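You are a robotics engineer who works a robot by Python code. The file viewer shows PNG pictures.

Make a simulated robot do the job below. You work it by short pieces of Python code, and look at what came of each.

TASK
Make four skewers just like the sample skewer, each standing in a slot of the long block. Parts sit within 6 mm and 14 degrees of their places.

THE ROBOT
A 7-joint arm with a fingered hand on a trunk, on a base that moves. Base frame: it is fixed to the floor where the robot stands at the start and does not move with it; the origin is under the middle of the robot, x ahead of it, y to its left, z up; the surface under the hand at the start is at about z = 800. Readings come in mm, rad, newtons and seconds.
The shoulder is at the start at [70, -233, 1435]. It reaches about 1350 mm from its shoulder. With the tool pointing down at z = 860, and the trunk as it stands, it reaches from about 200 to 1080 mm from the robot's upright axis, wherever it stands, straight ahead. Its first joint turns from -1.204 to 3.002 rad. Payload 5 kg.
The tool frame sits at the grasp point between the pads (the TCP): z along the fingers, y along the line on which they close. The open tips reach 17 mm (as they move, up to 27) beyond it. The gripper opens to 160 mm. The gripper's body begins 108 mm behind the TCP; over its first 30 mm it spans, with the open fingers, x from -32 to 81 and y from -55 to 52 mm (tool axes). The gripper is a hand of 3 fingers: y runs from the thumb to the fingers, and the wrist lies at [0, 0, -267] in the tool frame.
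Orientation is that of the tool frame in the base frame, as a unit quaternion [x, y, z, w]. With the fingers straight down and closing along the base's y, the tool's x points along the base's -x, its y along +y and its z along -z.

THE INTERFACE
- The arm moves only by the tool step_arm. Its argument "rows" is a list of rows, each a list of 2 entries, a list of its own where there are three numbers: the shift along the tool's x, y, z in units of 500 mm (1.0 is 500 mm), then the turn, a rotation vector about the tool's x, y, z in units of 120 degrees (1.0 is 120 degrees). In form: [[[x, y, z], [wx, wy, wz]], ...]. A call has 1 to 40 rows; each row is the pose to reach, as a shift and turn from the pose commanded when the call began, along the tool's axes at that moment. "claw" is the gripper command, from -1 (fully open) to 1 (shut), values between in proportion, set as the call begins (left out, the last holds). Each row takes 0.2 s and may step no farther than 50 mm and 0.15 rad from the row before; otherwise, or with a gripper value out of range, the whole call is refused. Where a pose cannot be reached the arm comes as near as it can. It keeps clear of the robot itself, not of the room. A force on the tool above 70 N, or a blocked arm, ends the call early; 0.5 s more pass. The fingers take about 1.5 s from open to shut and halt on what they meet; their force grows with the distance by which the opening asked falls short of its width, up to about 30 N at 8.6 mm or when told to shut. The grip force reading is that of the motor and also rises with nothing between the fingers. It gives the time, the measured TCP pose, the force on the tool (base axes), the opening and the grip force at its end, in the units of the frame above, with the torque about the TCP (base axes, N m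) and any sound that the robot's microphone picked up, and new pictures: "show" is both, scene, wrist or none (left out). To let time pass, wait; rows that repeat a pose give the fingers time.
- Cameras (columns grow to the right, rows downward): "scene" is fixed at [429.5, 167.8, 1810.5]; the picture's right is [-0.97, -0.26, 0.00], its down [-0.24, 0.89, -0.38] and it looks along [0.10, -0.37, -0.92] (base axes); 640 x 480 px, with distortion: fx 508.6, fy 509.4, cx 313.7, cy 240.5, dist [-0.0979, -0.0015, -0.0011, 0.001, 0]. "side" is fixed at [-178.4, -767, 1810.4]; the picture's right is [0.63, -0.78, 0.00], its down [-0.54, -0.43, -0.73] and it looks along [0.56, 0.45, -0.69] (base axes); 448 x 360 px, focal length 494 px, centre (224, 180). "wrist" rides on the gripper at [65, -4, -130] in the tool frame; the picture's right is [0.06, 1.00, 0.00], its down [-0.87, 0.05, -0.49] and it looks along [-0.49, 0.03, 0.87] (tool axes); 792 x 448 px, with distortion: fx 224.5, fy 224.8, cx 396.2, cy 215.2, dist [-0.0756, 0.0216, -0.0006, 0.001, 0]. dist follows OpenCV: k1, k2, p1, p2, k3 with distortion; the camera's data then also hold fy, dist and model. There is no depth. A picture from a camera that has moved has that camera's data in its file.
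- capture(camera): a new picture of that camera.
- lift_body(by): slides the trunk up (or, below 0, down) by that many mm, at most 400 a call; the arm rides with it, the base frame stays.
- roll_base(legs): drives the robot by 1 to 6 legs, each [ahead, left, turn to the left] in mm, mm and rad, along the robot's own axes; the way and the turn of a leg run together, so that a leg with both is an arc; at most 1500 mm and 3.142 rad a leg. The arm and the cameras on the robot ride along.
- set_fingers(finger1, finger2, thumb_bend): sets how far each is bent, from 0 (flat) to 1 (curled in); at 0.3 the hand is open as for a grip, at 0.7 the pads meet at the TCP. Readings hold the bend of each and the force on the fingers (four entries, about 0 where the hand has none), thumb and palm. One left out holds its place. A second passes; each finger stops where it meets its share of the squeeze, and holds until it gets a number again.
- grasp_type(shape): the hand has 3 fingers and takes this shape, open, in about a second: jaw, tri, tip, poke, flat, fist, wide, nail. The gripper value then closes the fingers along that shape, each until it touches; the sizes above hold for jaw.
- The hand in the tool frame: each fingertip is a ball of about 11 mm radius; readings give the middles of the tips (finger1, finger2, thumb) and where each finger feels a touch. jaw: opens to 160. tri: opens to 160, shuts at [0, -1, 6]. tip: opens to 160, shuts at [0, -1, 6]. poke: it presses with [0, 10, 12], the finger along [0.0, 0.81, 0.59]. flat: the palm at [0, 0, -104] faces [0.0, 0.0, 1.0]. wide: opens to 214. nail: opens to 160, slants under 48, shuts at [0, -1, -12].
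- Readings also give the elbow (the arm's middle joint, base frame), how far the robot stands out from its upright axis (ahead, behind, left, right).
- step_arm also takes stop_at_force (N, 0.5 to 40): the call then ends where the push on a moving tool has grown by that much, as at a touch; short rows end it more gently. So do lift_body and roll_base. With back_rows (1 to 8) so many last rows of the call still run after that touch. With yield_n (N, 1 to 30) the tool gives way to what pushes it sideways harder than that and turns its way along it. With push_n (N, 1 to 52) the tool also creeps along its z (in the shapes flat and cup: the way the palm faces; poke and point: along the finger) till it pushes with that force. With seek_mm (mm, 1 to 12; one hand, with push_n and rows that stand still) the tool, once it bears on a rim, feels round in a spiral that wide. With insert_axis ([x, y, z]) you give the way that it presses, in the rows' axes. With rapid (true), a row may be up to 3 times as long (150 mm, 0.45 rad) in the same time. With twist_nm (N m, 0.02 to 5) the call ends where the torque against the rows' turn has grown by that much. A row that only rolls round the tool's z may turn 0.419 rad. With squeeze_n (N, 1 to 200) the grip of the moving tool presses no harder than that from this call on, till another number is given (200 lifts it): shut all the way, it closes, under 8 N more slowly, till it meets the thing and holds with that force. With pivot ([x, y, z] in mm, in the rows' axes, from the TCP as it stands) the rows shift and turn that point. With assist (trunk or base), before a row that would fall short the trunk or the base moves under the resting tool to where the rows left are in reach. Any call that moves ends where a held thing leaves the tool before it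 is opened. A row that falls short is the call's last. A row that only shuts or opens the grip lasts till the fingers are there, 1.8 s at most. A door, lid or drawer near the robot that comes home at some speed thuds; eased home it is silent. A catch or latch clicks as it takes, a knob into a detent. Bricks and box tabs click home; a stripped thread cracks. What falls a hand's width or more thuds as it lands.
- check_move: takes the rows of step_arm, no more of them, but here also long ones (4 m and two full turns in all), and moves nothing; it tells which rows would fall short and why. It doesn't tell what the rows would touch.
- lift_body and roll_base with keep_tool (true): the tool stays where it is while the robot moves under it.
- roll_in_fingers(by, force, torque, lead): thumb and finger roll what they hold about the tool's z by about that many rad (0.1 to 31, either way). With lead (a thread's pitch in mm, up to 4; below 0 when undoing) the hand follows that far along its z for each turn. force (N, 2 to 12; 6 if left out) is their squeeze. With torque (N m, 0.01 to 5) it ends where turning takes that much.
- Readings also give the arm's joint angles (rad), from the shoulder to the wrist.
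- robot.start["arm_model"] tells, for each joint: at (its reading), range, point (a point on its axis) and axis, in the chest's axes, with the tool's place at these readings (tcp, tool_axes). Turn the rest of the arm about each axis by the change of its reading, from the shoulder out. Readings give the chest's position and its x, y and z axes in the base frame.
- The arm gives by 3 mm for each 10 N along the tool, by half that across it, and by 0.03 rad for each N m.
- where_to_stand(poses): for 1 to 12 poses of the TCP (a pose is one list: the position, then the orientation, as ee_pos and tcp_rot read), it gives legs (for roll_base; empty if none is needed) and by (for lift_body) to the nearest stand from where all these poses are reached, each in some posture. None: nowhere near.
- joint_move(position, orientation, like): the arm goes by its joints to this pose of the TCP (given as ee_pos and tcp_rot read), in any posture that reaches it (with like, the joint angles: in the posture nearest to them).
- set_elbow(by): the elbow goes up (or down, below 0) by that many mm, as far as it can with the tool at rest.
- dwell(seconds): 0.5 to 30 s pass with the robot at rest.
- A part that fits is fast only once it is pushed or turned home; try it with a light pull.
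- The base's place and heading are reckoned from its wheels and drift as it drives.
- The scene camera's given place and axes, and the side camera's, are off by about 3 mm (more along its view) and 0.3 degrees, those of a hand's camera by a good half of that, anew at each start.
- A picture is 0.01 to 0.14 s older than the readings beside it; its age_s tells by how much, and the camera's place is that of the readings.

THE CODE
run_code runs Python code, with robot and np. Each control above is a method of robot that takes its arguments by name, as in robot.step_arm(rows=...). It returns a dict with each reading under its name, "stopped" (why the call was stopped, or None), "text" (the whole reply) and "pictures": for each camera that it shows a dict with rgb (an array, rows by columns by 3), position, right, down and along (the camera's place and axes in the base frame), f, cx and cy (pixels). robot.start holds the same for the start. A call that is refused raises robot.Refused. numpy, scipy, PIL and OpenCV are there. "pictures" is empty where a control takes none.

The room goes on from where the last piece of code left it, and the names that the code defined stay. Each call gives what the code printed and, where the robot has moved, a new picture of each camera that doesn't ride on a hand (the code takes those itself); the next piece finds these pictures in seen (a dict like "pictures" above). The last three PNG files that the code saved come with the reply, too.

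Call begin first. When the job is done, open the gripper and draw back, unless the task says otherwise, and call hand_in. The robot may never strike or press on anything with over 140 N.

Request:
begin()

```text
The code runs in /workdir/runs/start0.
time_s: 0.0
ee_pos: [797.5, 64.8, 1106.1]
tcp_rot: [0.0, 1.0, 0.0, -0.001]
ft_force: [-0.1, -0.6, 0.8]
wrist_torque: [-0.02, -0.02, 0.0]
width: 159.7
finger_force: 0.1
shape: jaw
bend: [0.3, 0.3, 0.3]
finger forces: [0.0, 0.0, 0.0, 0.0, 0.0, 0.1]
fingertips: [[14.9, 90.5, 7.6], [-15.9, 89.6, 7.3], [0.2, -90.9, 4.7]]
joint angles: [1.927, 0.166, -2.046, 1.576, -1.155, 0.346, 1.398]
elbow: [600.3, -289.9, 1614.2]
trunk travel left (down, up): [-825.0, 115.0]
robot x, y, heading: [1.0, 1.2, 0.002]
stands out: [852.0, 280.0, 280.0, 384.0]
chest position: [7.7, -3.0, 1434.0]
chest axes: [[1.0, 0.0, -0.0053], [0.0, 1.0, 0.0019], [0.0053, -0.0019, 1.0]]
at 0 s; pictures: scene, side
```

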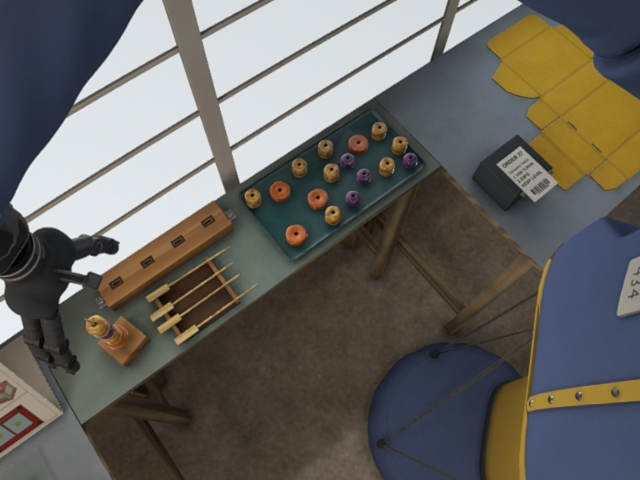

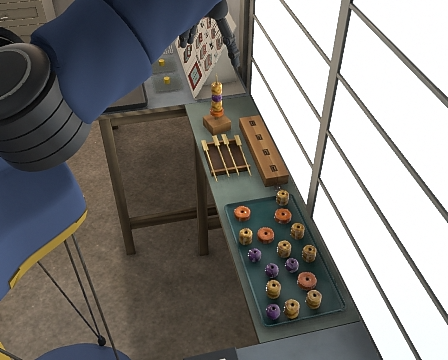

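```python
import numpy as np, cv2, json
from PIL import Image
print({k:v for k,v in robot.start.items() if k not in('pictures','text')})
for c,p in robot.start['pictures'].items():
    print(c,{k:v for k,v in p.items() if k!='rgb'})
r=robot.capture(camera='wrist')
print(r.keys())
p=r['pictures']['wrist']
print({k:v for k,v in p.items() if k!='rgb'})
def up(rgb,box=None,s=3,name='a.png'):
    im=Image.fromarray(np.asarray(rgb).astype(np.uint8))
    if box: im=im.crop(box)
    im=im.resize((int(im.width*s),int(im.height*s)),Image.BICUBIC)
    im.save(name)
up(p['rgb'],None,2,'w.png')
up(robot.start['pictures']['scene']['rgb'],(40,80,460,400),3.5,'s.png')
up(robot.start['pictures']['side']['rgb'],(170,60,370,340),4.5,'d.png')
```

```text
{'stopped': None, 'time_s': 0.0, 'ee_pos': [797.5, 64.8, 1106.1], 'tcp_rot': [0.0, 1.0, 0.0, -0.001], 'ft_force': [-0.1, -0.6, 0.8], 'wrist_torque': [-0.02, -0.02, 0.0], 'width': 159.7, 'finger_force': 0.1, 'shape': 'jaw', 'bend': [0.3, 0.3, 0.3], 'finger forces': [0.0, 0.0, 0.0, 0.0, 0.0, 0.1], 'fingertips': [[14.9, 90.5, 7.6], [-15.9, 89.6, 7.3], [0.2, -90.9, 4.7]], 'joint angles': [1.927, 0.166, -2.046, 1.576, -1.155, 0.346, 1.398], 'elbow': [600.3, -289.9, 1614.2], 'trunk travel left (down, up)': [-825.0, 115.0], 'robot x, y, heading': [1.0, 1.2, 0.002], 'stands out': [852.0, 280.0, 280.0, 384.0], 'chest position': [7.7, -3.0, 1434.0], 'chest axes': [[1.0, 0.0, -0.0053], [0.0, 1.0, 0.0019], [0.0053, -0.0019, 1.0]], 'arm_model': {'at': [1.92719, 0.16668, -2.04622, 1.57603, -1.15611, 0.3447, 1.39818], 'range': [[-1.15192, 2.96706], [-0.40143, 2.56563], [-2.56563, 2.56563], [0.03491, 2.51327], [-1.46608, 1.46608], [-2.00713, 2.00713], [-3.00197, 3.00197]], 'point': [[62.4, -142.6, 1.2], [62.4, -230.5, 1.3], [217.8, -258.3, 60.2], [591.7,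 -290.3, 183.2], [751.7, 75.7, 35.4], [783.9, 69.9, -53.0], [784.4, 69.7, -108.0]], 'axis': [[0.0, -1.0, 0.0019], [0.3538, -0.0018, -0.9353], [0.9224, -0.1652, 0.3492], [-0.2436, 0.453, 0.8576], [0.9239, -0.1606, 0.3473], [0.1719, 0.9851, -0.0016], [0.0095, -0.0033, -0.9999]], 'slides': [False, False, False, False, False, False, False], 'tcp': [786.5, 69.0, -319.7], 'tool_axes': [[-1.0, 0.0002, -0.0095], [0.0002, 1.0, -0.0033], [0.0095, -0.0033, -0.9999]]}}
scene {'position': array([ 429.5,  167.8, 1810.5]), 'right': array([-0.9667, -0.2558,  0.    ]), 'down': array([-0.2363,  0.8932, -0.3824]), 'along': array([ 0.0978, -0.3697, -0.924 ]), 'f': 508.6, 'cx': 313.7, 'cy': 240.5, 'fy': 509.4, 'dist': array([-0.0979, -0.0015, -0.0011,  0.001 ,  0.    ]), 'model': 'radial', 'age_s': 0.074}
wrist {'position': array([ 733.8,   60.8, 1236.3]), 'right': array([-6.250e-02,  9.981e-01,  4.000e-04]), 'down': array([0.8698, 0.0543, 0.4905]), 'along': array([ 0.4895,  0.031 , -0.8714]), 'f': 224.5, 'cx': 396.2, 'cy': 215.2, 'fy': 224.8, 'dist': array([-0.0756,  0.0216, -0.0006,  0.001 ,  0.    ]), 'model': 'radial', 'age_s': 0.036}
side {'position': array([-178.4, -767. , 1810.4]), 'right': array([ 0.6273, -0.7788,  0.    ]), 'down': array([-0.5362, -0.4319, -0.7252]), 'along': array([ 0.5648,  0.4549, -0.6885]), 'f': 494.5, 'cx': 224.0, 'cy': 180.0, 'age_s': 0.066}
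dict_keys(['stopped', 'text', 'taken', 'pictures'])
{'position': array([ 733.8,   60.8, 1236.3]), 'right': array([-6.250e-02,  9.981e-01,  4.000e-04]), 'down': array([0.8698, 0.0543, 0.4905]), 'along': array([ 0.4895,  0.031 , -0.8714]), 'f': 224.5, 'cx': 396.2, 'cy': 215.2, 'fy': 224.8, 'dist': array([-0.0756,  0.0216, -0.0006,  0.001 ,  0.    ]), 'model': 'radial', 'age_s': 0.036}
at 0 s; pictures: w.png, s.png, d.png
```

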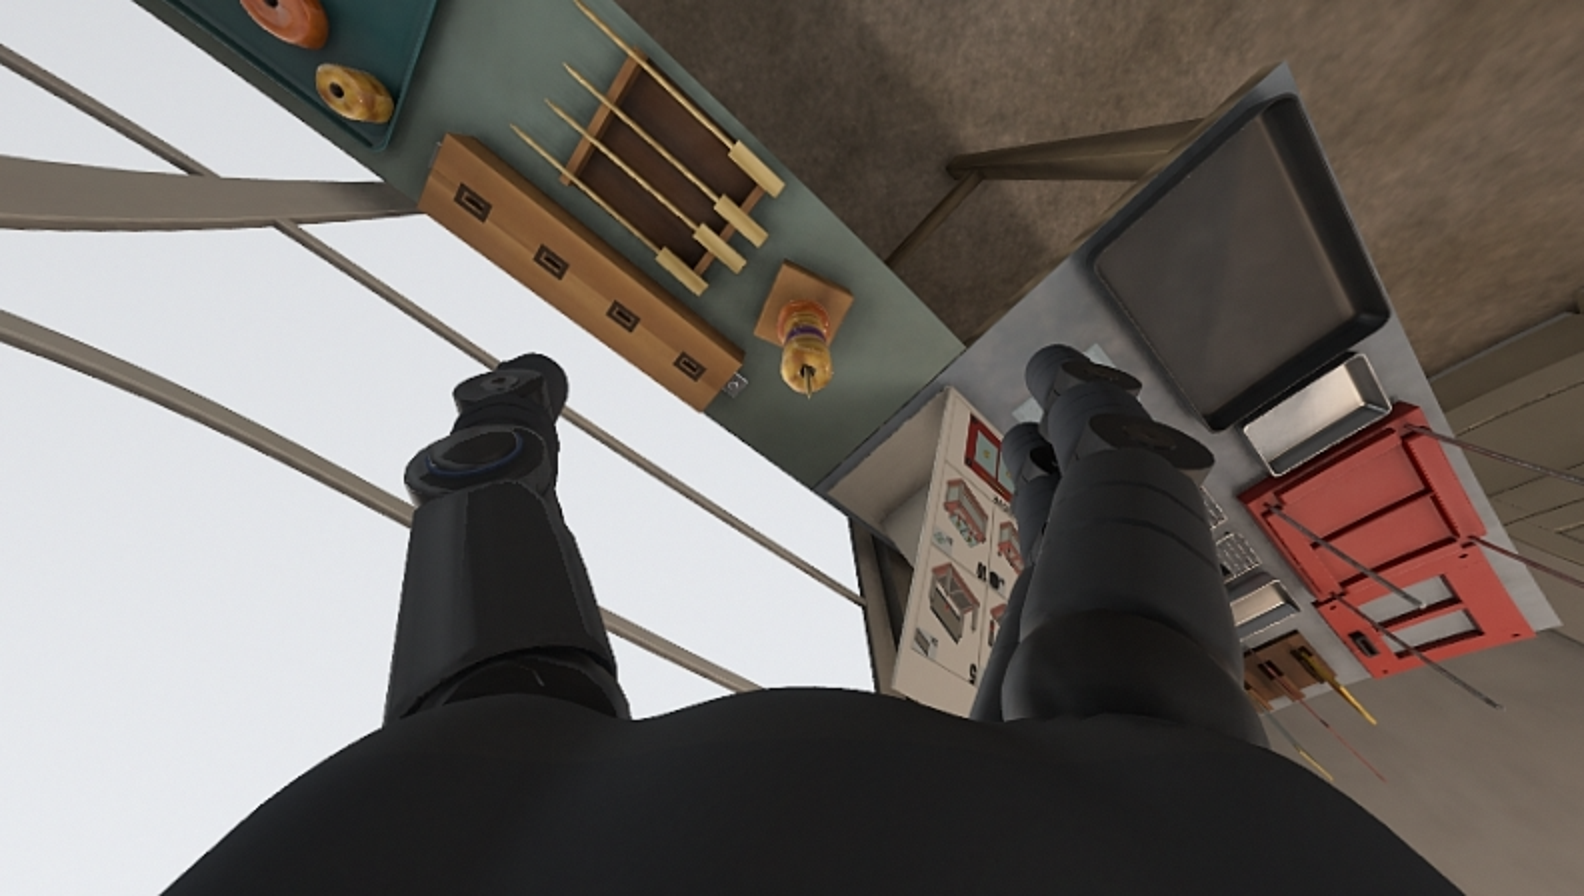

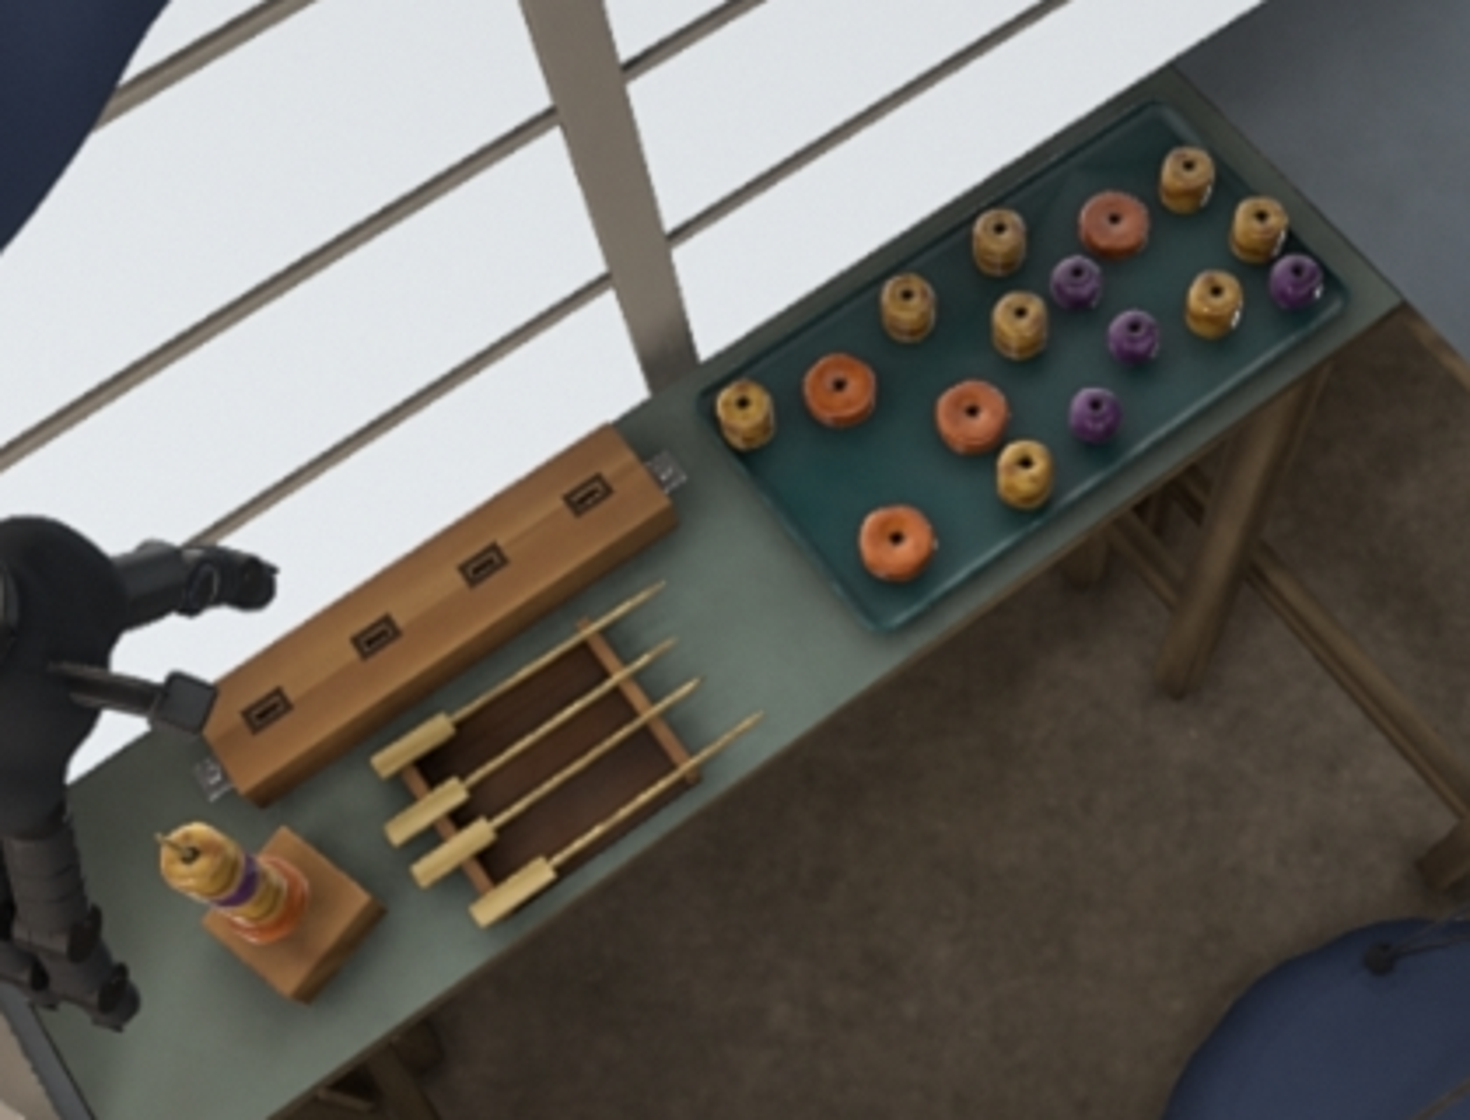

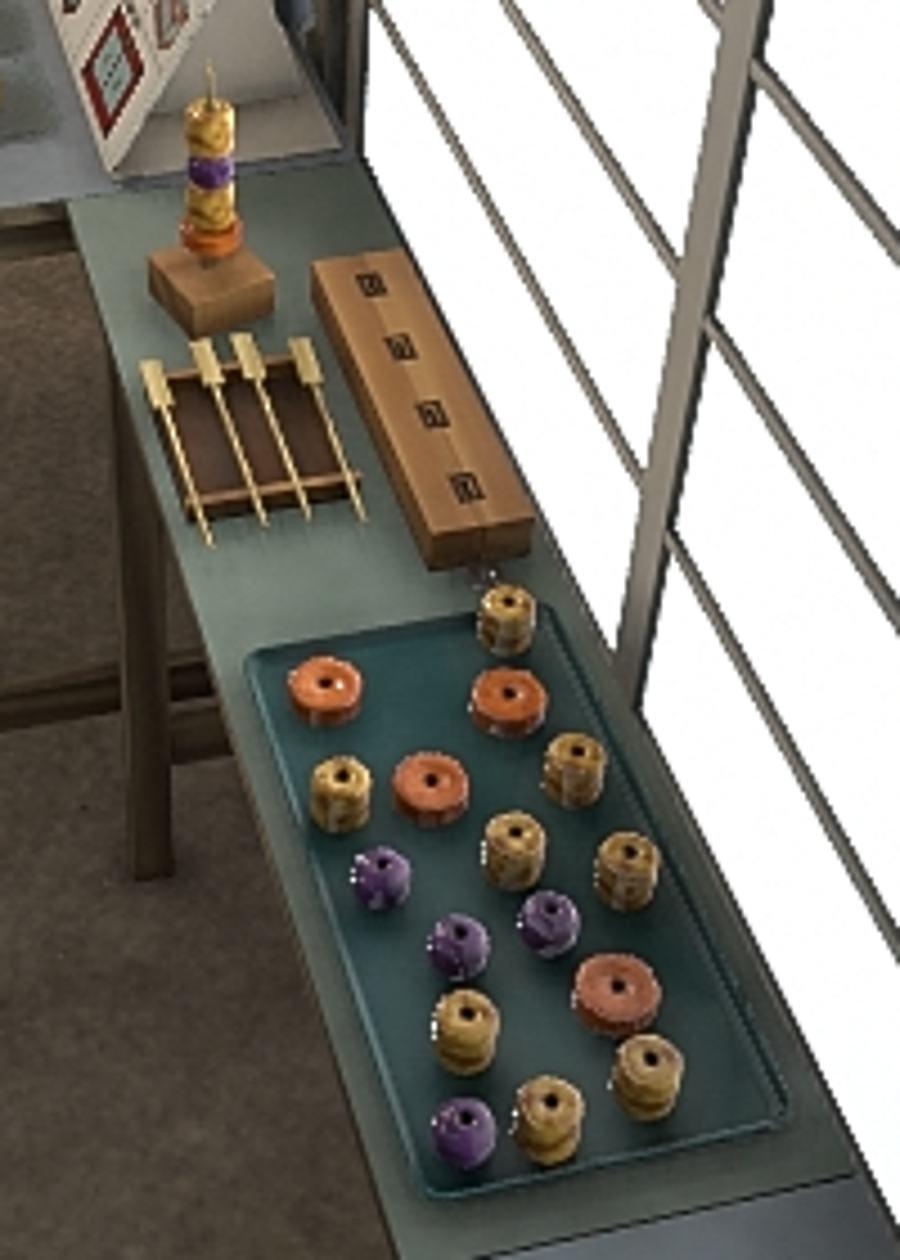

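```python
from scipy.spatial.transform import Rotation as Rot
np.set_printoptions(precision=1,suppress=True,linewidth=160)
def Kof(p): return np.array([[p['f'],0,p['cx']],[0,p.get('fy',p['f']),p['cy']],[0,0,1.]])
def Dof(p): return np.array(p.get('dist',np.zeros(5)),float)
def Rof(p): return np.array([p['right'],p['down'],p['along']],float)
def ray(p,uv):
    n=cv2.undistortPointsIter(np.array(uv,float).reshape(1,1,2),Kof(p),Dof(p),None,None,(cv2.TERM_CRITERIA_COUNT|cv2.TERM_CRITERIA_EPS,100,1e-9)).ravel()
    d=Rof(p).T@np.array([n[0],n[1],1]); return np.array(p['position'],float),d/np.linalg.norm(d)
def proj(p,X):
    X=np.atleast_2d(np.array(X,float)); c=(X-np.array(p['position']))@Rof(p).T
    uv,_=cv2.projectPoints(c,np.zeros(3),np.zeros(3),Kof(p),Dof(p)); return uv.reshape(-1,2).squeeze()
def onz(p,uv,z):
    o,d=ray(p,uv); return o+d*(z-o[2])/d[2]
def tri(obs):
    A=np.zeros((3,3));b=np.zeros(3);R=[]
    for p,uv in obs:
        o,d=ray(p,uv);M=np.eye(3)-np.outer(d,d);A+=M;b+=M@o;R.append((o,M))
    X=np.linalg.solve(A,b); return X,np.array([np.linalg.norm(M@(X-o)) for o,M in R])
S0=robot.start['pictures']['scene'];D0=robot.start['pictures']['side'];W0=p
s_=lambda x,y:(40+x/3.5-.5,80+y/3.5-.5)
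d_=lambda x,y:(170+x/4.5-.5,60+y/4.5-.5)
w_=lambda x,y:(x/2-.5,y/2-.5)
pts={'y1':((743,402),(509,601),(337,90)),'o1':((839,385),(509,693),(275,2)),'o2':((896,538),(325,683),None),'o3':((972,411),(431,780),None),'o4':((1114,218),(618,986),None),
'y2':((907,294),(578,751),None),'y3':((999,228),(630,852),None),'y4':((1020,313),(515,832),None),'y5':((1026,462),(342,776),None),'y6':((1189,167),(651,1059),None),'y7':((1262,217),(551,1101),None),'y8':((1216,290),(468,1014),None),
'p1':((1096,405),(381,863),None),'p2':((1077,274),(550,910),None),'p3':((1135,328),(460,932),None),'p4':((1298,273),(466,1117),None),
's1':((587,495),(466,487),(473,202)),'s2':((483,565),(432,414),(551,261)),'s3':((375,637),(401,346),(623,316)),'s4':((266,710),(371,284),(689,365)),
'tip1':((665,582),(365,522),(511,124)),'tip2':((676,640),(309,520),(545,99)),'tip3':((702,679),(267,527),(564,63)),'tip4':((762,714),(212,548),None),
'h1':((376,768),(301,339),(702,288)),'h2':((389,835),(242,334),(740,266)),'h3':((417,876),(202,340),(762,239)),'h4':((477,915),(150,361),(778,189)),
'samptip':((158,835),(210,62),(810,399)),'samptop':((188,853),(210,106),(808,372)),
'tabNL':((1403,305),None,None),'tabcorner':(None,(68,202),(965,347)),'tabcorner2':(None,(362,160),(815,490))}
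P0={}
for k,(a,b,c) in pts.items():
    obs=[]
    if a: obs.append((S0,s_(*a)))
    if b: obs.append((D0,d_(*b)))
    if c: obs.append((W0,w_(*c)))
    if len(obs)>1:
        X,e=tri(obs);P0[k]=X;print(k,X,e)
for uv in [(1403,305),(1170,62),(700,362),(270,1118),(65,790)]: print(onz(S0,s_(*uv),800))
```

```text
y1 [ 685.8 -286.4  837.7] [5.  5.  1.4]
o1 [ 636.7 -321.6  818.7] [5.2 5.1 2.2]
o2 [ 571.4 -230.8  822.1] [4.9 4.9]
o3 [ 548.8 -325.4  822.5] [4.9 4.9]
o4 [ 494.8 -486.3  822.2] [5.2 5.2]
y2 [ 607.4 -386.2  839.7] [4.8 4.8]
y3 [ 563.4 -448.7  839.2] [4.9 4.9]
y4 [ 535.1 -391.3  839.2] [4.9 4.9]
y5 [ 506.5 -291.8  839.7] [4.8 4.8]
y6 [ 455.5 -527.6  838.1] [4.4 4.4]
y7 [ 402.  -501.6  839. ] [4.3 4.3]
y8 [ 419.4 -439.8  838.9] [5. 5.]
p1 [ 474.5 -343.6  833.2] [5. 5.]
p2 [ 507.8 -433.3  830.9] [4.9 4.9]
p3 [ 463.6 -403.9  832.1] [4.5 4.5]
p4 [ 371.6 -471.3  831.5] [4. 4.]
s1 [ 758.1 -203.9  835.8] [5.  5.  0.6]
s2 [ 802.7 -144.5  837.4] [4.8 4.8 0.3]
s3 [848.1 -85.4 838.6] [4.7 4.7 0.3]
s4 [892.3 -26.8 839.4] [5.5 5.  1.3]
tip1 [ 699.4 -166.1  823.8] [4.3 4.9 2. ]
tip2 [ 681.5 -134.9  821.1] [3.6 5.8 2.3]
tip3 [ 658.9 -116.7  820.4] [3.5 4.9 1.5]
tip4 [ 617.1 -103.6  824.5] [4.1 4.1]
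h1 [823.6 -15.1 824.5] [4.3 3.8 1.3]
h2 [801.6  19.9 825.4] [4.1 4.7 1.7]
h3 [778.1  38.  825. ] [3.7 4.2 1.3]
h4 [737.4  50.2 825.1] [3.6 5.4 2. ]
samptip [ 839.8   78.2 1007.6] [3.7 5.1 1.5]
samptop [838.5  78.  973.3] [4.1 4.6 1.4]
tabcorner [866.8 248.  800.9] [4.3 4.3]
tabcorner2 [1057.5  107.4  800.4] [0.3 0.3]
[ 301.3 -488.9  800. ]
[ 491.1 -641.8  800. ]
[ 734.9 -329.6  800. ]
[823.  185.2 800. ]
[1018.3   43.4  800. ]
at 0 s; pictures: none, as the robot has not moved
```

```python
U=np.array([0.604,0.797,0]);U/=np.linalg.norm(U);V=np.array([U[1],-U[0],0]);Z=np.array([0,0,1.])
def uvz(X): X=np.array(X); return np.array([X@U,X@V,X[2]])
def xyz(u,v,z): return u*U+v*V+z*Z
for k,X in P0.items(): print(k,uvz(X))
for a in [(557,118),(612,282),(622,72),(668,240)]:
    for b in [(752,65),(708,320),(668,535),(680,275),(643,480),(722,20)]:
        X,e=tri([(S0,s_(*a)),(D0,d_(*b))])
        if e[0]<20: print(a,b,uvz(X),e)
print(robot.start['text'])
up(S0['rgb'],None,2.5,'s.png');up(D0['rgb'],None,3,'d.png')
```

```text
y1 [186.  719.6 837.7]
o1 [128.2 701.7 818.7]
o2 [161.2 594.8 822.1]
o3 [ 72.2 633.9 822.5]
o4 [-88.8 688.  822.2]
y2 [ 59.  717.4 839.7]
y3 [-17.3 720.1 839.2]
y4 [ 11.3 662.8 839.2]
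y5 [ 73.4 580.  839.7]
y6 [-145.3  681.7  838.1]
y7 [-157.   623.4  839. ]
y8 [-97.2 599.9 838.9]
p1 [ 12.8 585.7 833.2]
p2 [-38.6 666.5 830.9]
p3 [-41.9 613.5 832.1]
p4 [-151.2  580.8  831.5]
s1 [295.4 727.3 835.8]
s2 [369.6 727.1 837.4]
s3 [444.2 727.5 838.6]
s4 [517.6 727.4 839.4]
tip1 [290.1 657.7 823.8]
tip2 [304.1 624.6 821.1]
tip3 [305.  595.6 820.4]
tip4 [290.2 554.4 824.5]
h1 [485.4 665.5 824.5]
h2 [500.  626.8 825.4]
h3 [500.2 597.2 825. ]
h4 [485.4 557.4 825.1]
samptip [ 569.5  622.1 1007.6]
samptop [568.6 621.2 973.3]
tabcorner [721.1 541.  800.9]
tabcorner2 [724.3 777.9 800.4]
(557, 118) (708, 320) [ 204.3  829.9 1023.8] [5.1 5.1]
(557, 118) (680, 275) [ 211.3  809.8 1053.1] [3.4 3.4]
(612, 282) (668, 535) [203.9 829.8 854.4] [6. 6.]
(612, 282) (643, 480) [212.  807.8 895.9] [2.6 2.6]
(622, 72) (708, 320) [ 168.9  810.5 1054. ] [5. 5.]
(622, 72) (680, 275) [ 176.8  791.8 1081.2] [3.4 3.4]
(668, 240) (668, 535) [168.1 810.2 891.5] [5.9 5.9]
(668, 240) (643, 480) [177.4 789.8 930. ] [2.7 2.7]
time_s: 0.0
ee_pos: [797.5, 64.8, 1106.1]
tcp_rot: [0.0, 1.0, 0.0, -0.001]
ft_force: [-0.1, -0.6, 0.8]
wrist_torque: [-0.02, -0.02, 0.0]
width: 159.7
finger_force: 0.1
shape: jaw
bend: [0.3, 0.3, 0.3]
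finger forces: [0.0, 0.0, 0.0, 0.0, 0.0, 0.1]
fingertips: [[14.9, 90.5, 7.6], [-15.9, 89.6, 7.3], [0.2, -90.9, 4.7]]
joint angles: [1.927, 0.166, -2.046, 1.576, -1.155, 0.346, 1.398]
elbow: [600.3, -289.9, 1614.2]
trunk travel left (down, up): [-825.0, 115.0]
robot x, y, heading: [1.0, 1.2, 0.002]
stands out: [852.0, 280.0, 280.0, 384.0]
chest position: [7.7, -3.0, 1434.0]
chest axes: [[1.0, 0.0, -0.0053], [0.0, 1.0, 0.0019], [0.0053, -0.0019, 1.0]]
at 0 s; pictures: s.png, d.png
```

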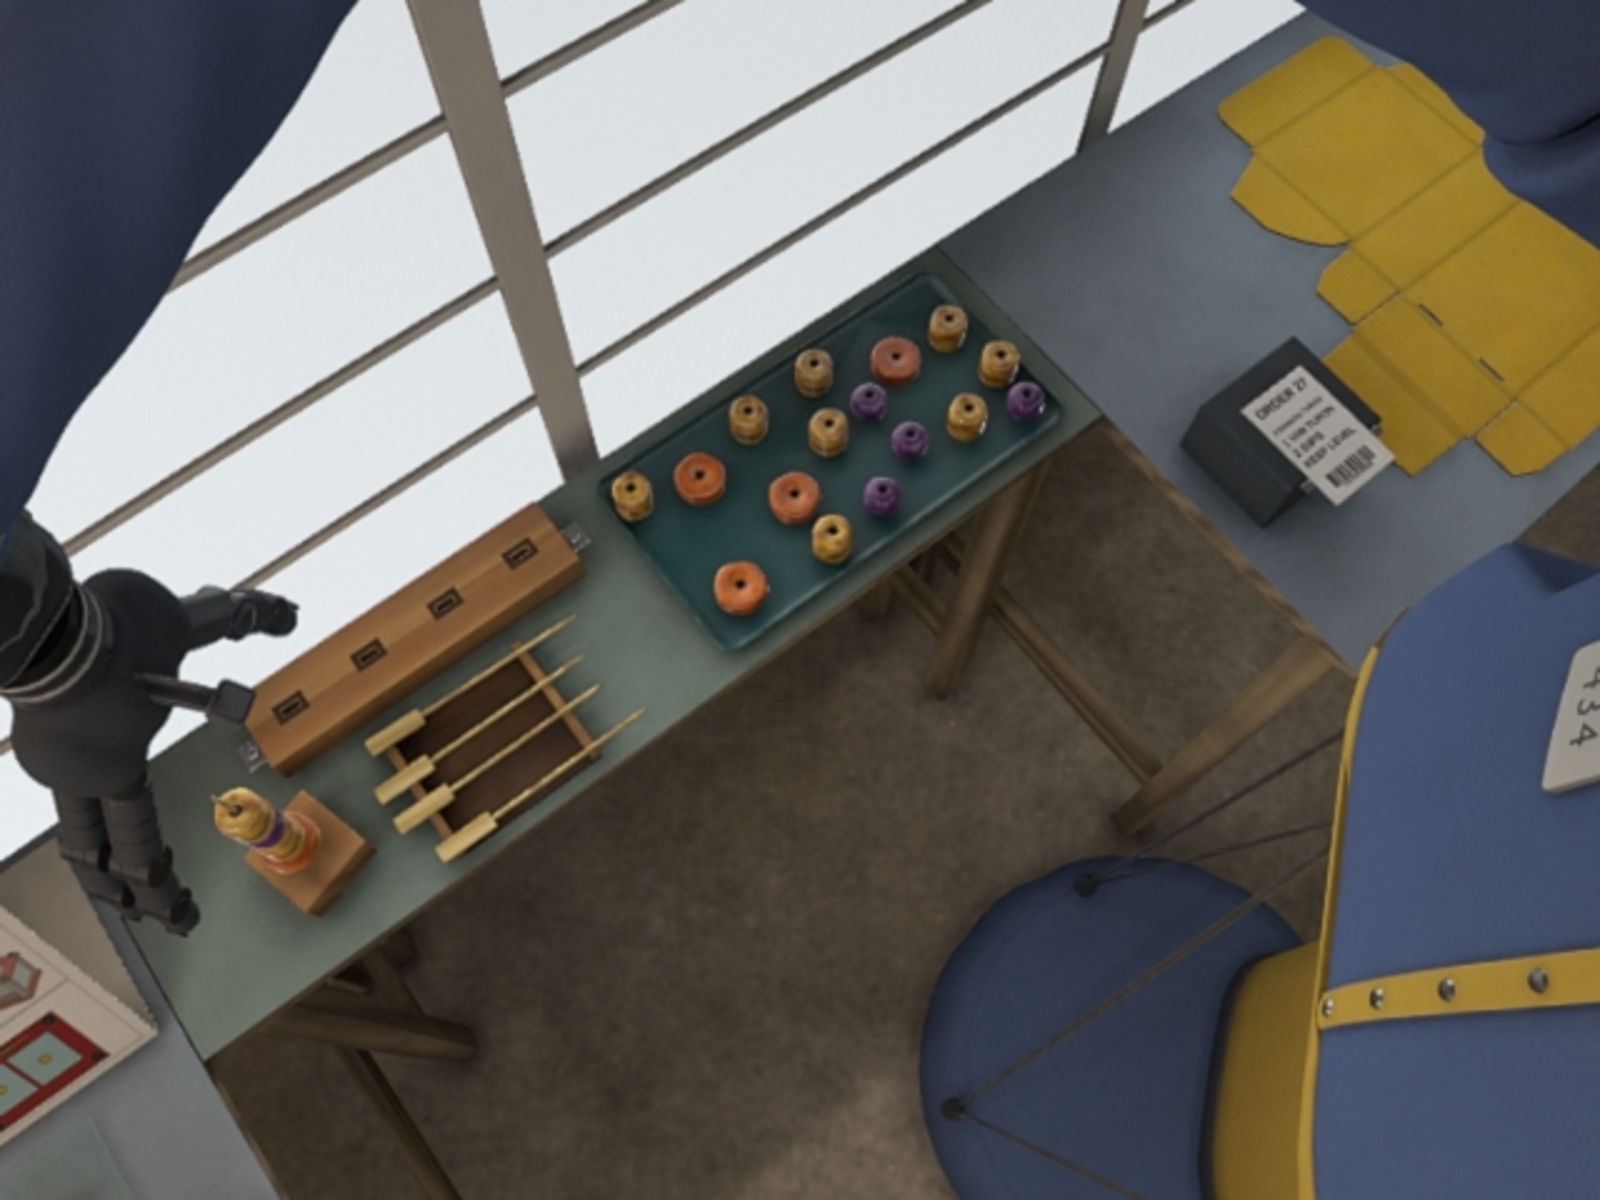

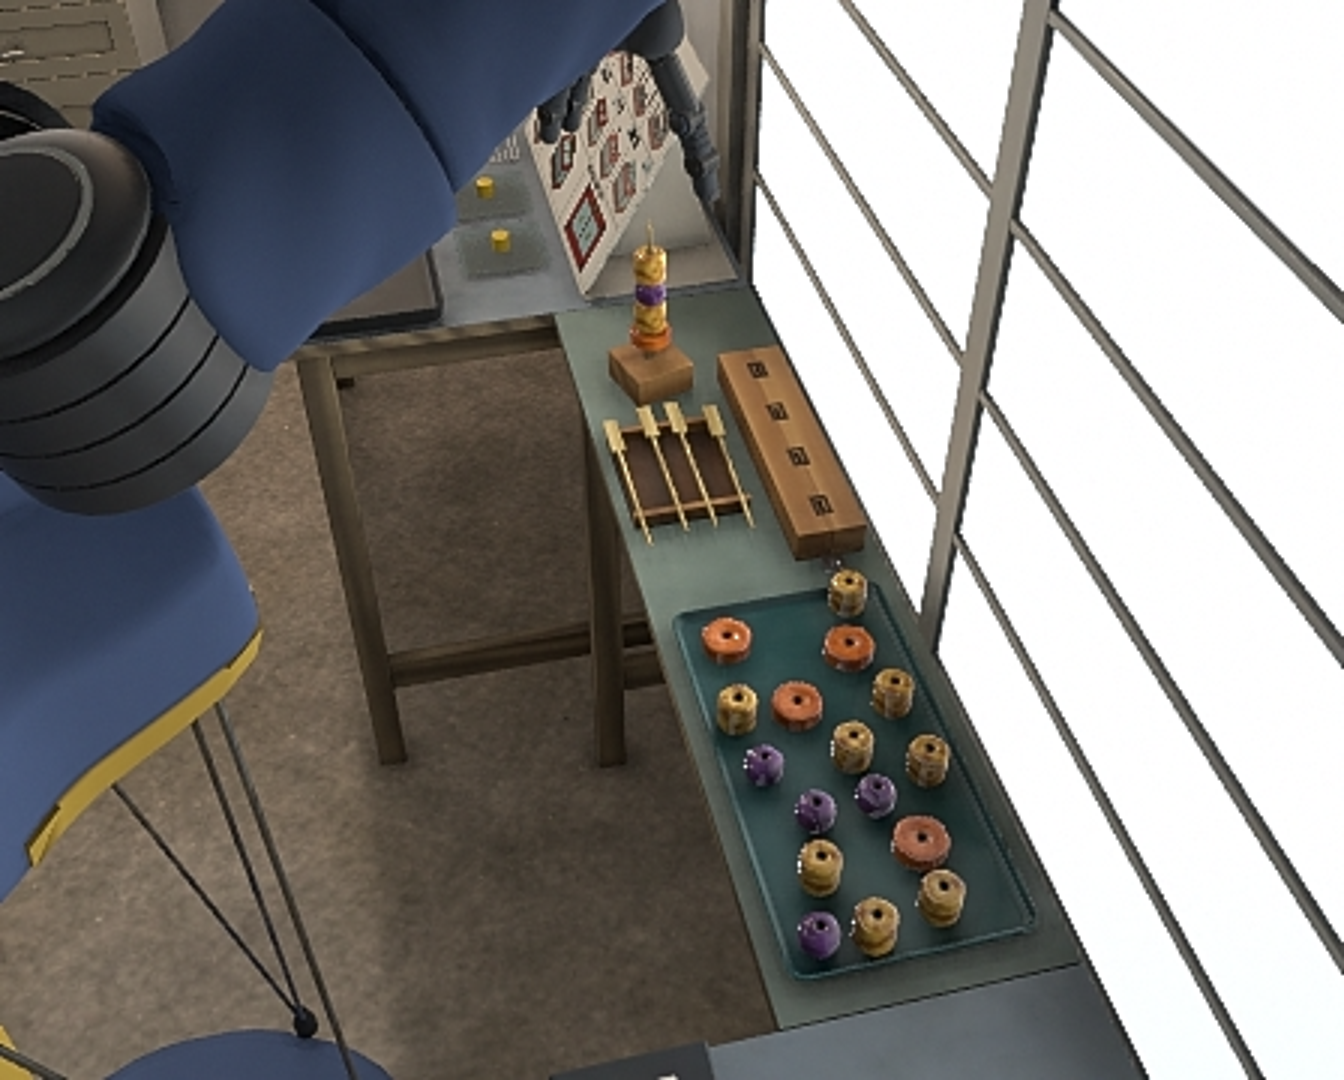

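```python
ST={'r':robot.start}
def cur():
    r=ST['r']; return np.array(r['ee_pos'],float),Rot.from_quat(r['tcp_rot']).as_matrix()
def keep(r):
    if 'ee_pos' in r: ST['r']=r
    return r
def Rt(az,tilt,flip=False):
    a,t=np.radians(az),np.radians(tilt)
    h=-V*np.cos(a)-U*np.sin(a); z=-h*np.sin(t)-Z*np.cos(t); x=h*np.cos(t)-Z*np.sin(t)
    if flip: x=-x
    return np.column_stack([x,np.cross(z,x),z])
def mkrows(way,step=30,rstep=0.1,start=None):
    p0,R0=start or cur(); rows=[]; pa,Ra=p0,R0
    for pb,Rb in way:
        pb=np.array(pb,float); Rb=Ra if Rb is None else Rb
        rv=Rot.from_matrix(Ra.T@Rb).as_rotvec()
        n=int(max(1,np.ceil(np.linalg.norm(pb-pa)/step),np.ceil(np.linalg.norm(rv)/rstep)))
        for i in range(1,n+1):
            s=i/n; pp=pa+(pb-pa)*s; RR=Ra@Rot.from_rotvec(rv*s).as_matrix()
            rows.append([list(map(float,R0.T@(pp-p0)/500)),list(map(float,Rot.from_matrix(R0.T@RR).as_rotvec()/np.radians(120)))])
        pa,Ra=pb,Rb
    return rows
def rep(r=None):
    r=r or ST['r']
    print('t',r['time_s'],'uvz',uvz(r['ee_pos']),'F',uvz(r['ft_force']),'w',r['width'],'grip',r['finger_force'],'stop',r['stopped'],'J',r['joint angles'])
def go(p,R=None,step=30,rstep=0.1,quiet=False,**kw):
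    r=keep(robot.step_arm(rows=mkrows([(p,R)],step,rstep),**kw))
    if not quiet or r['stopped']: rep(r)
    return r
def claw(c,n=1,**kw):
    return keep(robot.step_arm(rows=[[[0,0,0],[0,0,0]]]*n,claw=c,**kw))
def cap(c='wrist'): return robot.capture(camera=c)['pictures'][c]
ims=[]
for sh in ['tip','tri','nail','jaw']:
    r=keep(robot.grasp_type(shape=sh))
    for c in [0.3,0.6,0.8,1.0]:
        r=claw(c); print(sh,c,r['width'],r['finger_force'],r['bend'],r['fingertips'])
        if c in(0.6,1.0): ims.append(cap()['rgb'][100:400,200:600])
Image.fromarray(np.vstack([np.hstack(ims[0::2]),np.hstack(ims[1::2])])).save('h.png')
print(r['text'])
```

```text
tip 0.3 55.4 0.1 [0.56, 0.56, 0.56] [[15.4, 38.2, 6.1], [-15.2, 38.5, 6.6], [-0.2, -41.0, 5.0]]
tip 0.6 30.9 0.0 [0.63, 0.63, 0.62] [[15.0, 24.8, 5.6], [-15.2, 25.0, 5.7], [0.5, -25.8, 4.9]]
tip 0.8 18.1 0.0 [0.66, 0.66, 0.66] [[14.9, 19.8, 6.4], [-15.3, 18.3, 5.6], [0.3, -18.4, 4.0]]
tip 1.0 0.2 30.0 [0.73, 0.73, 0.72] [[15.1, 2.1, 4.3], [-15.7, 3.7, 3.5], [0.0, -4.5, 2.4]]
tri 0.3 54.1 0.2 [0.56, 0.56, 0.57] [[15.0, 37.3, 6.2], [-14.9, 37.6, 6.5], [0.3, -38.9, 5.4]]
tri 0.6 31.8 0.0 [0.62, 0.62, 0.62] [[15.7, 26.1, 5.8], [-14.7, 26.2, 5.3], [0.0, -27.8, 5.5]]
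tri 0.8 15.7 0.0 [0.67, 0.67, 0.66] [[15.5, 16.8, 5.0], [-14.4, 15.1, 5.4], [0.2, -16.8, 3.5]]
tri 1.0 0.2 30.6 [0.72, 0.72, 0.71] [[15.2, 5.1, 4.9], [-15.4, 4.4, 4.8], [0.3, -6.8, 2.7]]
nail 0.3 55.6 0.0 [0.59, 0.59, 0.43] [[14.7, 38.0, -5.8], [-15.0, 37.2, -5.6], [0.0, -39.9, -6.1]]
nail 0.6 31.3 0.0 [0.68, 0.68, 0.53] [[15.2, 25.2, -12.3], [-15.0, 24.9, -12.0], [0.5, -25.6, -13.5]]
nail 0.8 16.6 0.1 [0.71, 0.71, 0.56] [[14.5, 18.9, -12.0], [-15.0, 19.4, -12.4], [0.0, -21.2, -13.0]]
nail 1.0 0.0 29.7 [0.77, 0.77, 0.86] [[15.0, 2.8, -13.2], [-15.4, 2.7, -12.2], [-0.1, -6.8, -14.8]]
jaw 0.3 55.2 0.0 [0.56, 0.56, 0.56] [[15.5, 38.5, 6.9], [-15.1, 37.8, 5.8], [-0.6, -39.8, 5.2]]
jaw 0.6 31.8 0.0 [0.62, 0.62, 0.62] [[15.1, 25.6, 6.3], [-14.2, 26.3, 5.4], [-0.5, -28.3, 5.0]]
jaw 0.8 16.0 0.0 [0.68, 0.68, 0.67] [[14.9, 15.6, 5.4], [-14.9, 15.7, 5.2], [0.0, -14.0, 2.9]]
jaw 1.0 0.0 30.0 [0.72, 0.72, 0.7] [[15.6, 5.9, 5.5], [-15.7, 6.1, 4.5], [-0.5, -4.9, 2.7]]
time_s: 30.0
ee_pos: [796.7, 64.3, 1107.5]
tcp_rot: [0.0, 1.0, 0.001, -0.001]
ft_force: [0.0, 0.0, -0.4]
mean force: [0.02, -0.01, 0.15]
wrist_torque: [-0.01, 0.02, 0.02]
width: 0.0
finger_force: 30.0
shape: jaw
bend: [0.72, 0.72, 0.7]
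finger forces: [0.0, 0.0, 0.1, 0.0, 0.0, 0.0]
fingertips: [[15.6, 5.9, 5.5], [-15.7, 6.1, 4.5], [-0.5, -4.9, 2.7]]
joint angles: [1.929, 0.168, -2.044, 1.578, -1.157, 0.346, 1.4]
elbow: [601.2, -293.6, 1615.7]
joints allow a turn about the tool's z of: [1.571, -4.712]
trunk travel left (down, up): [-825.0, 115.0]
robot x, y, heading: [1.0, 1.2, 0.002]
stands out: [851.0, 280.0, 280.0, 385.0]
chest position: [7.7, -3.0, 1434.0]
chest axes: [[1.0, 0.0, -0.0053], [0.0, 1.0, 0.0019], [0.0053, -0.0019, 1.0]]
at 30 s; pictures: scene, side, h.png
```

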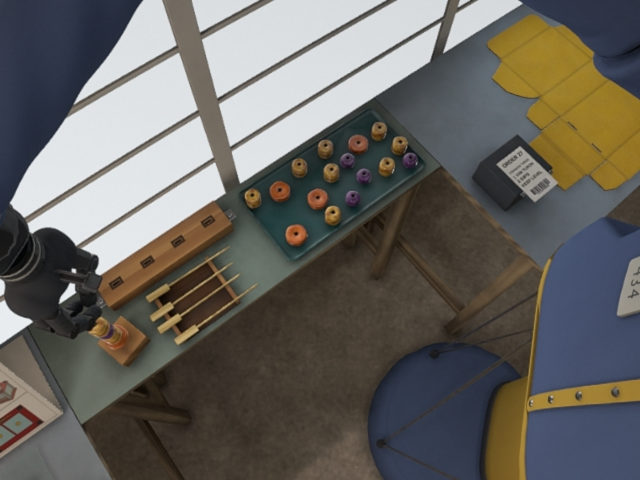

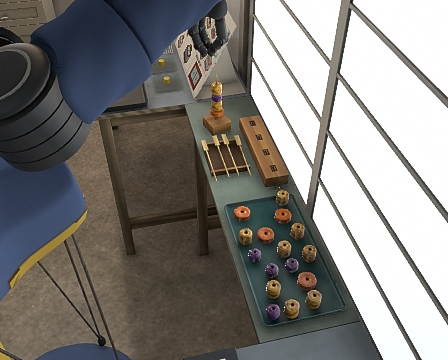

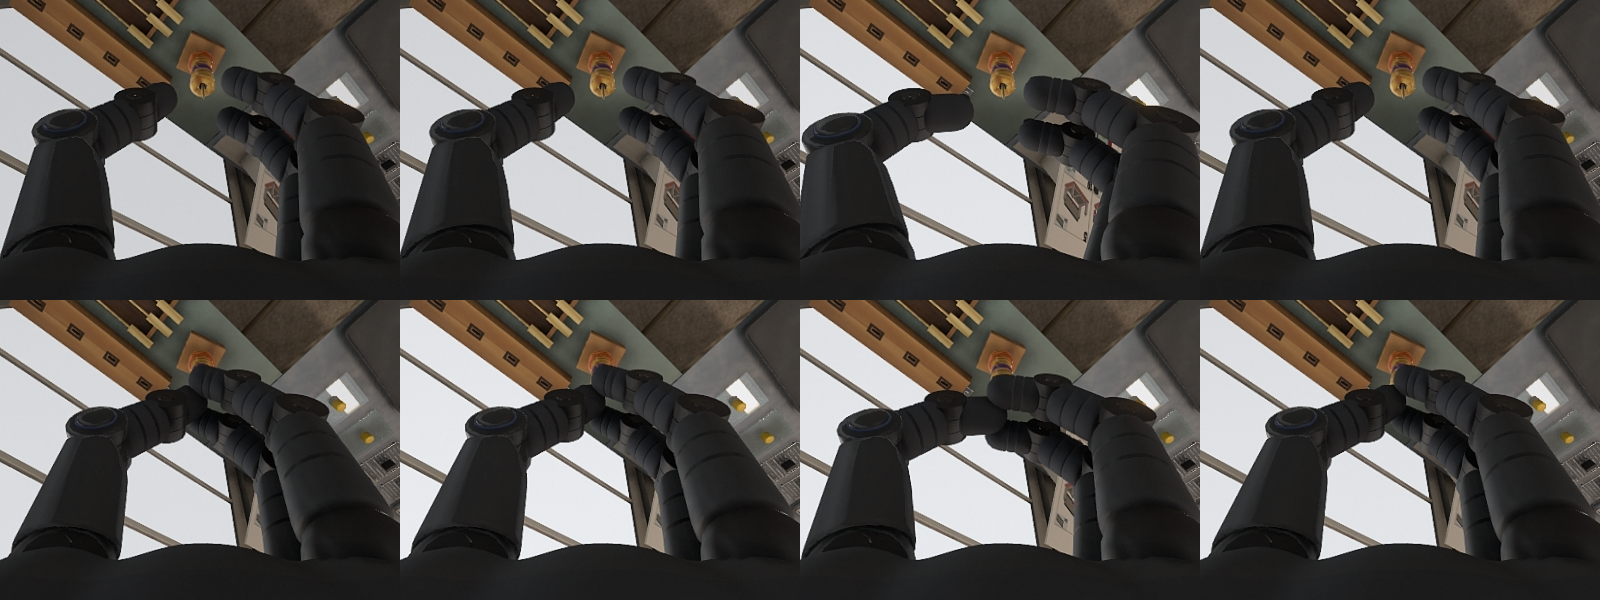

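```python
VIEWS=[]
def view(name=None,s=2,box=None):
    p=cap(); p=dict(p); p['tp'],p['tR']=cur(); VIEWS.append(p)
    if name: up(p['rgb'],box,s,name)
    return p
def chk(way,step=40):
    r=robot.check_move(rows=mkrows(way,step,0.14)); print(r['text'])
chk([(xyz(420,610,1100),Rt(90,0)),(xyz(420,610,830),None)])
go(xyz(420,610,1100),Rt(90,0),claw=0.0)
view()
go(xyz(440,610,930))
view('a.png')
go(xyz(470,660,930))
view('b.png')
print(len(VIEWS))
```

```text
every row is in reach
fingertips at the last pose, as now bent (base frame): [[727.0, -41.0, 825.0], [745.0, -17.0, 825.0], [745.0, -36.0, 827.0]]
t 32.5 uvz [ 421.8  609.9 1100.9] F [-0.1 -0.4  0. ] w 79.6 grip 0.1 stop None J [2.039, 0.309, -2.182, 1.834, -1.021, 0.309, 0.553]
t 34.2 uvz [439.1 608.6 927.5] F [ 0.   0.4 -0.2] w 79.6 grip 0.1 stop None J [1.778, 0.255, -2.218, 1.705, -0.962, 0.119, 0.504]
t 35.1 uvz [472.4 661.6 929.2] F [ 0.1 -0.6  0.7] w 79.6 grip 0.2 stop None J [1.763, 0.232, -2.222, 1.546, -0.97, 0.197, 0.394]
3
at 35 s; pictures: scene, side, a.png, b.png
```

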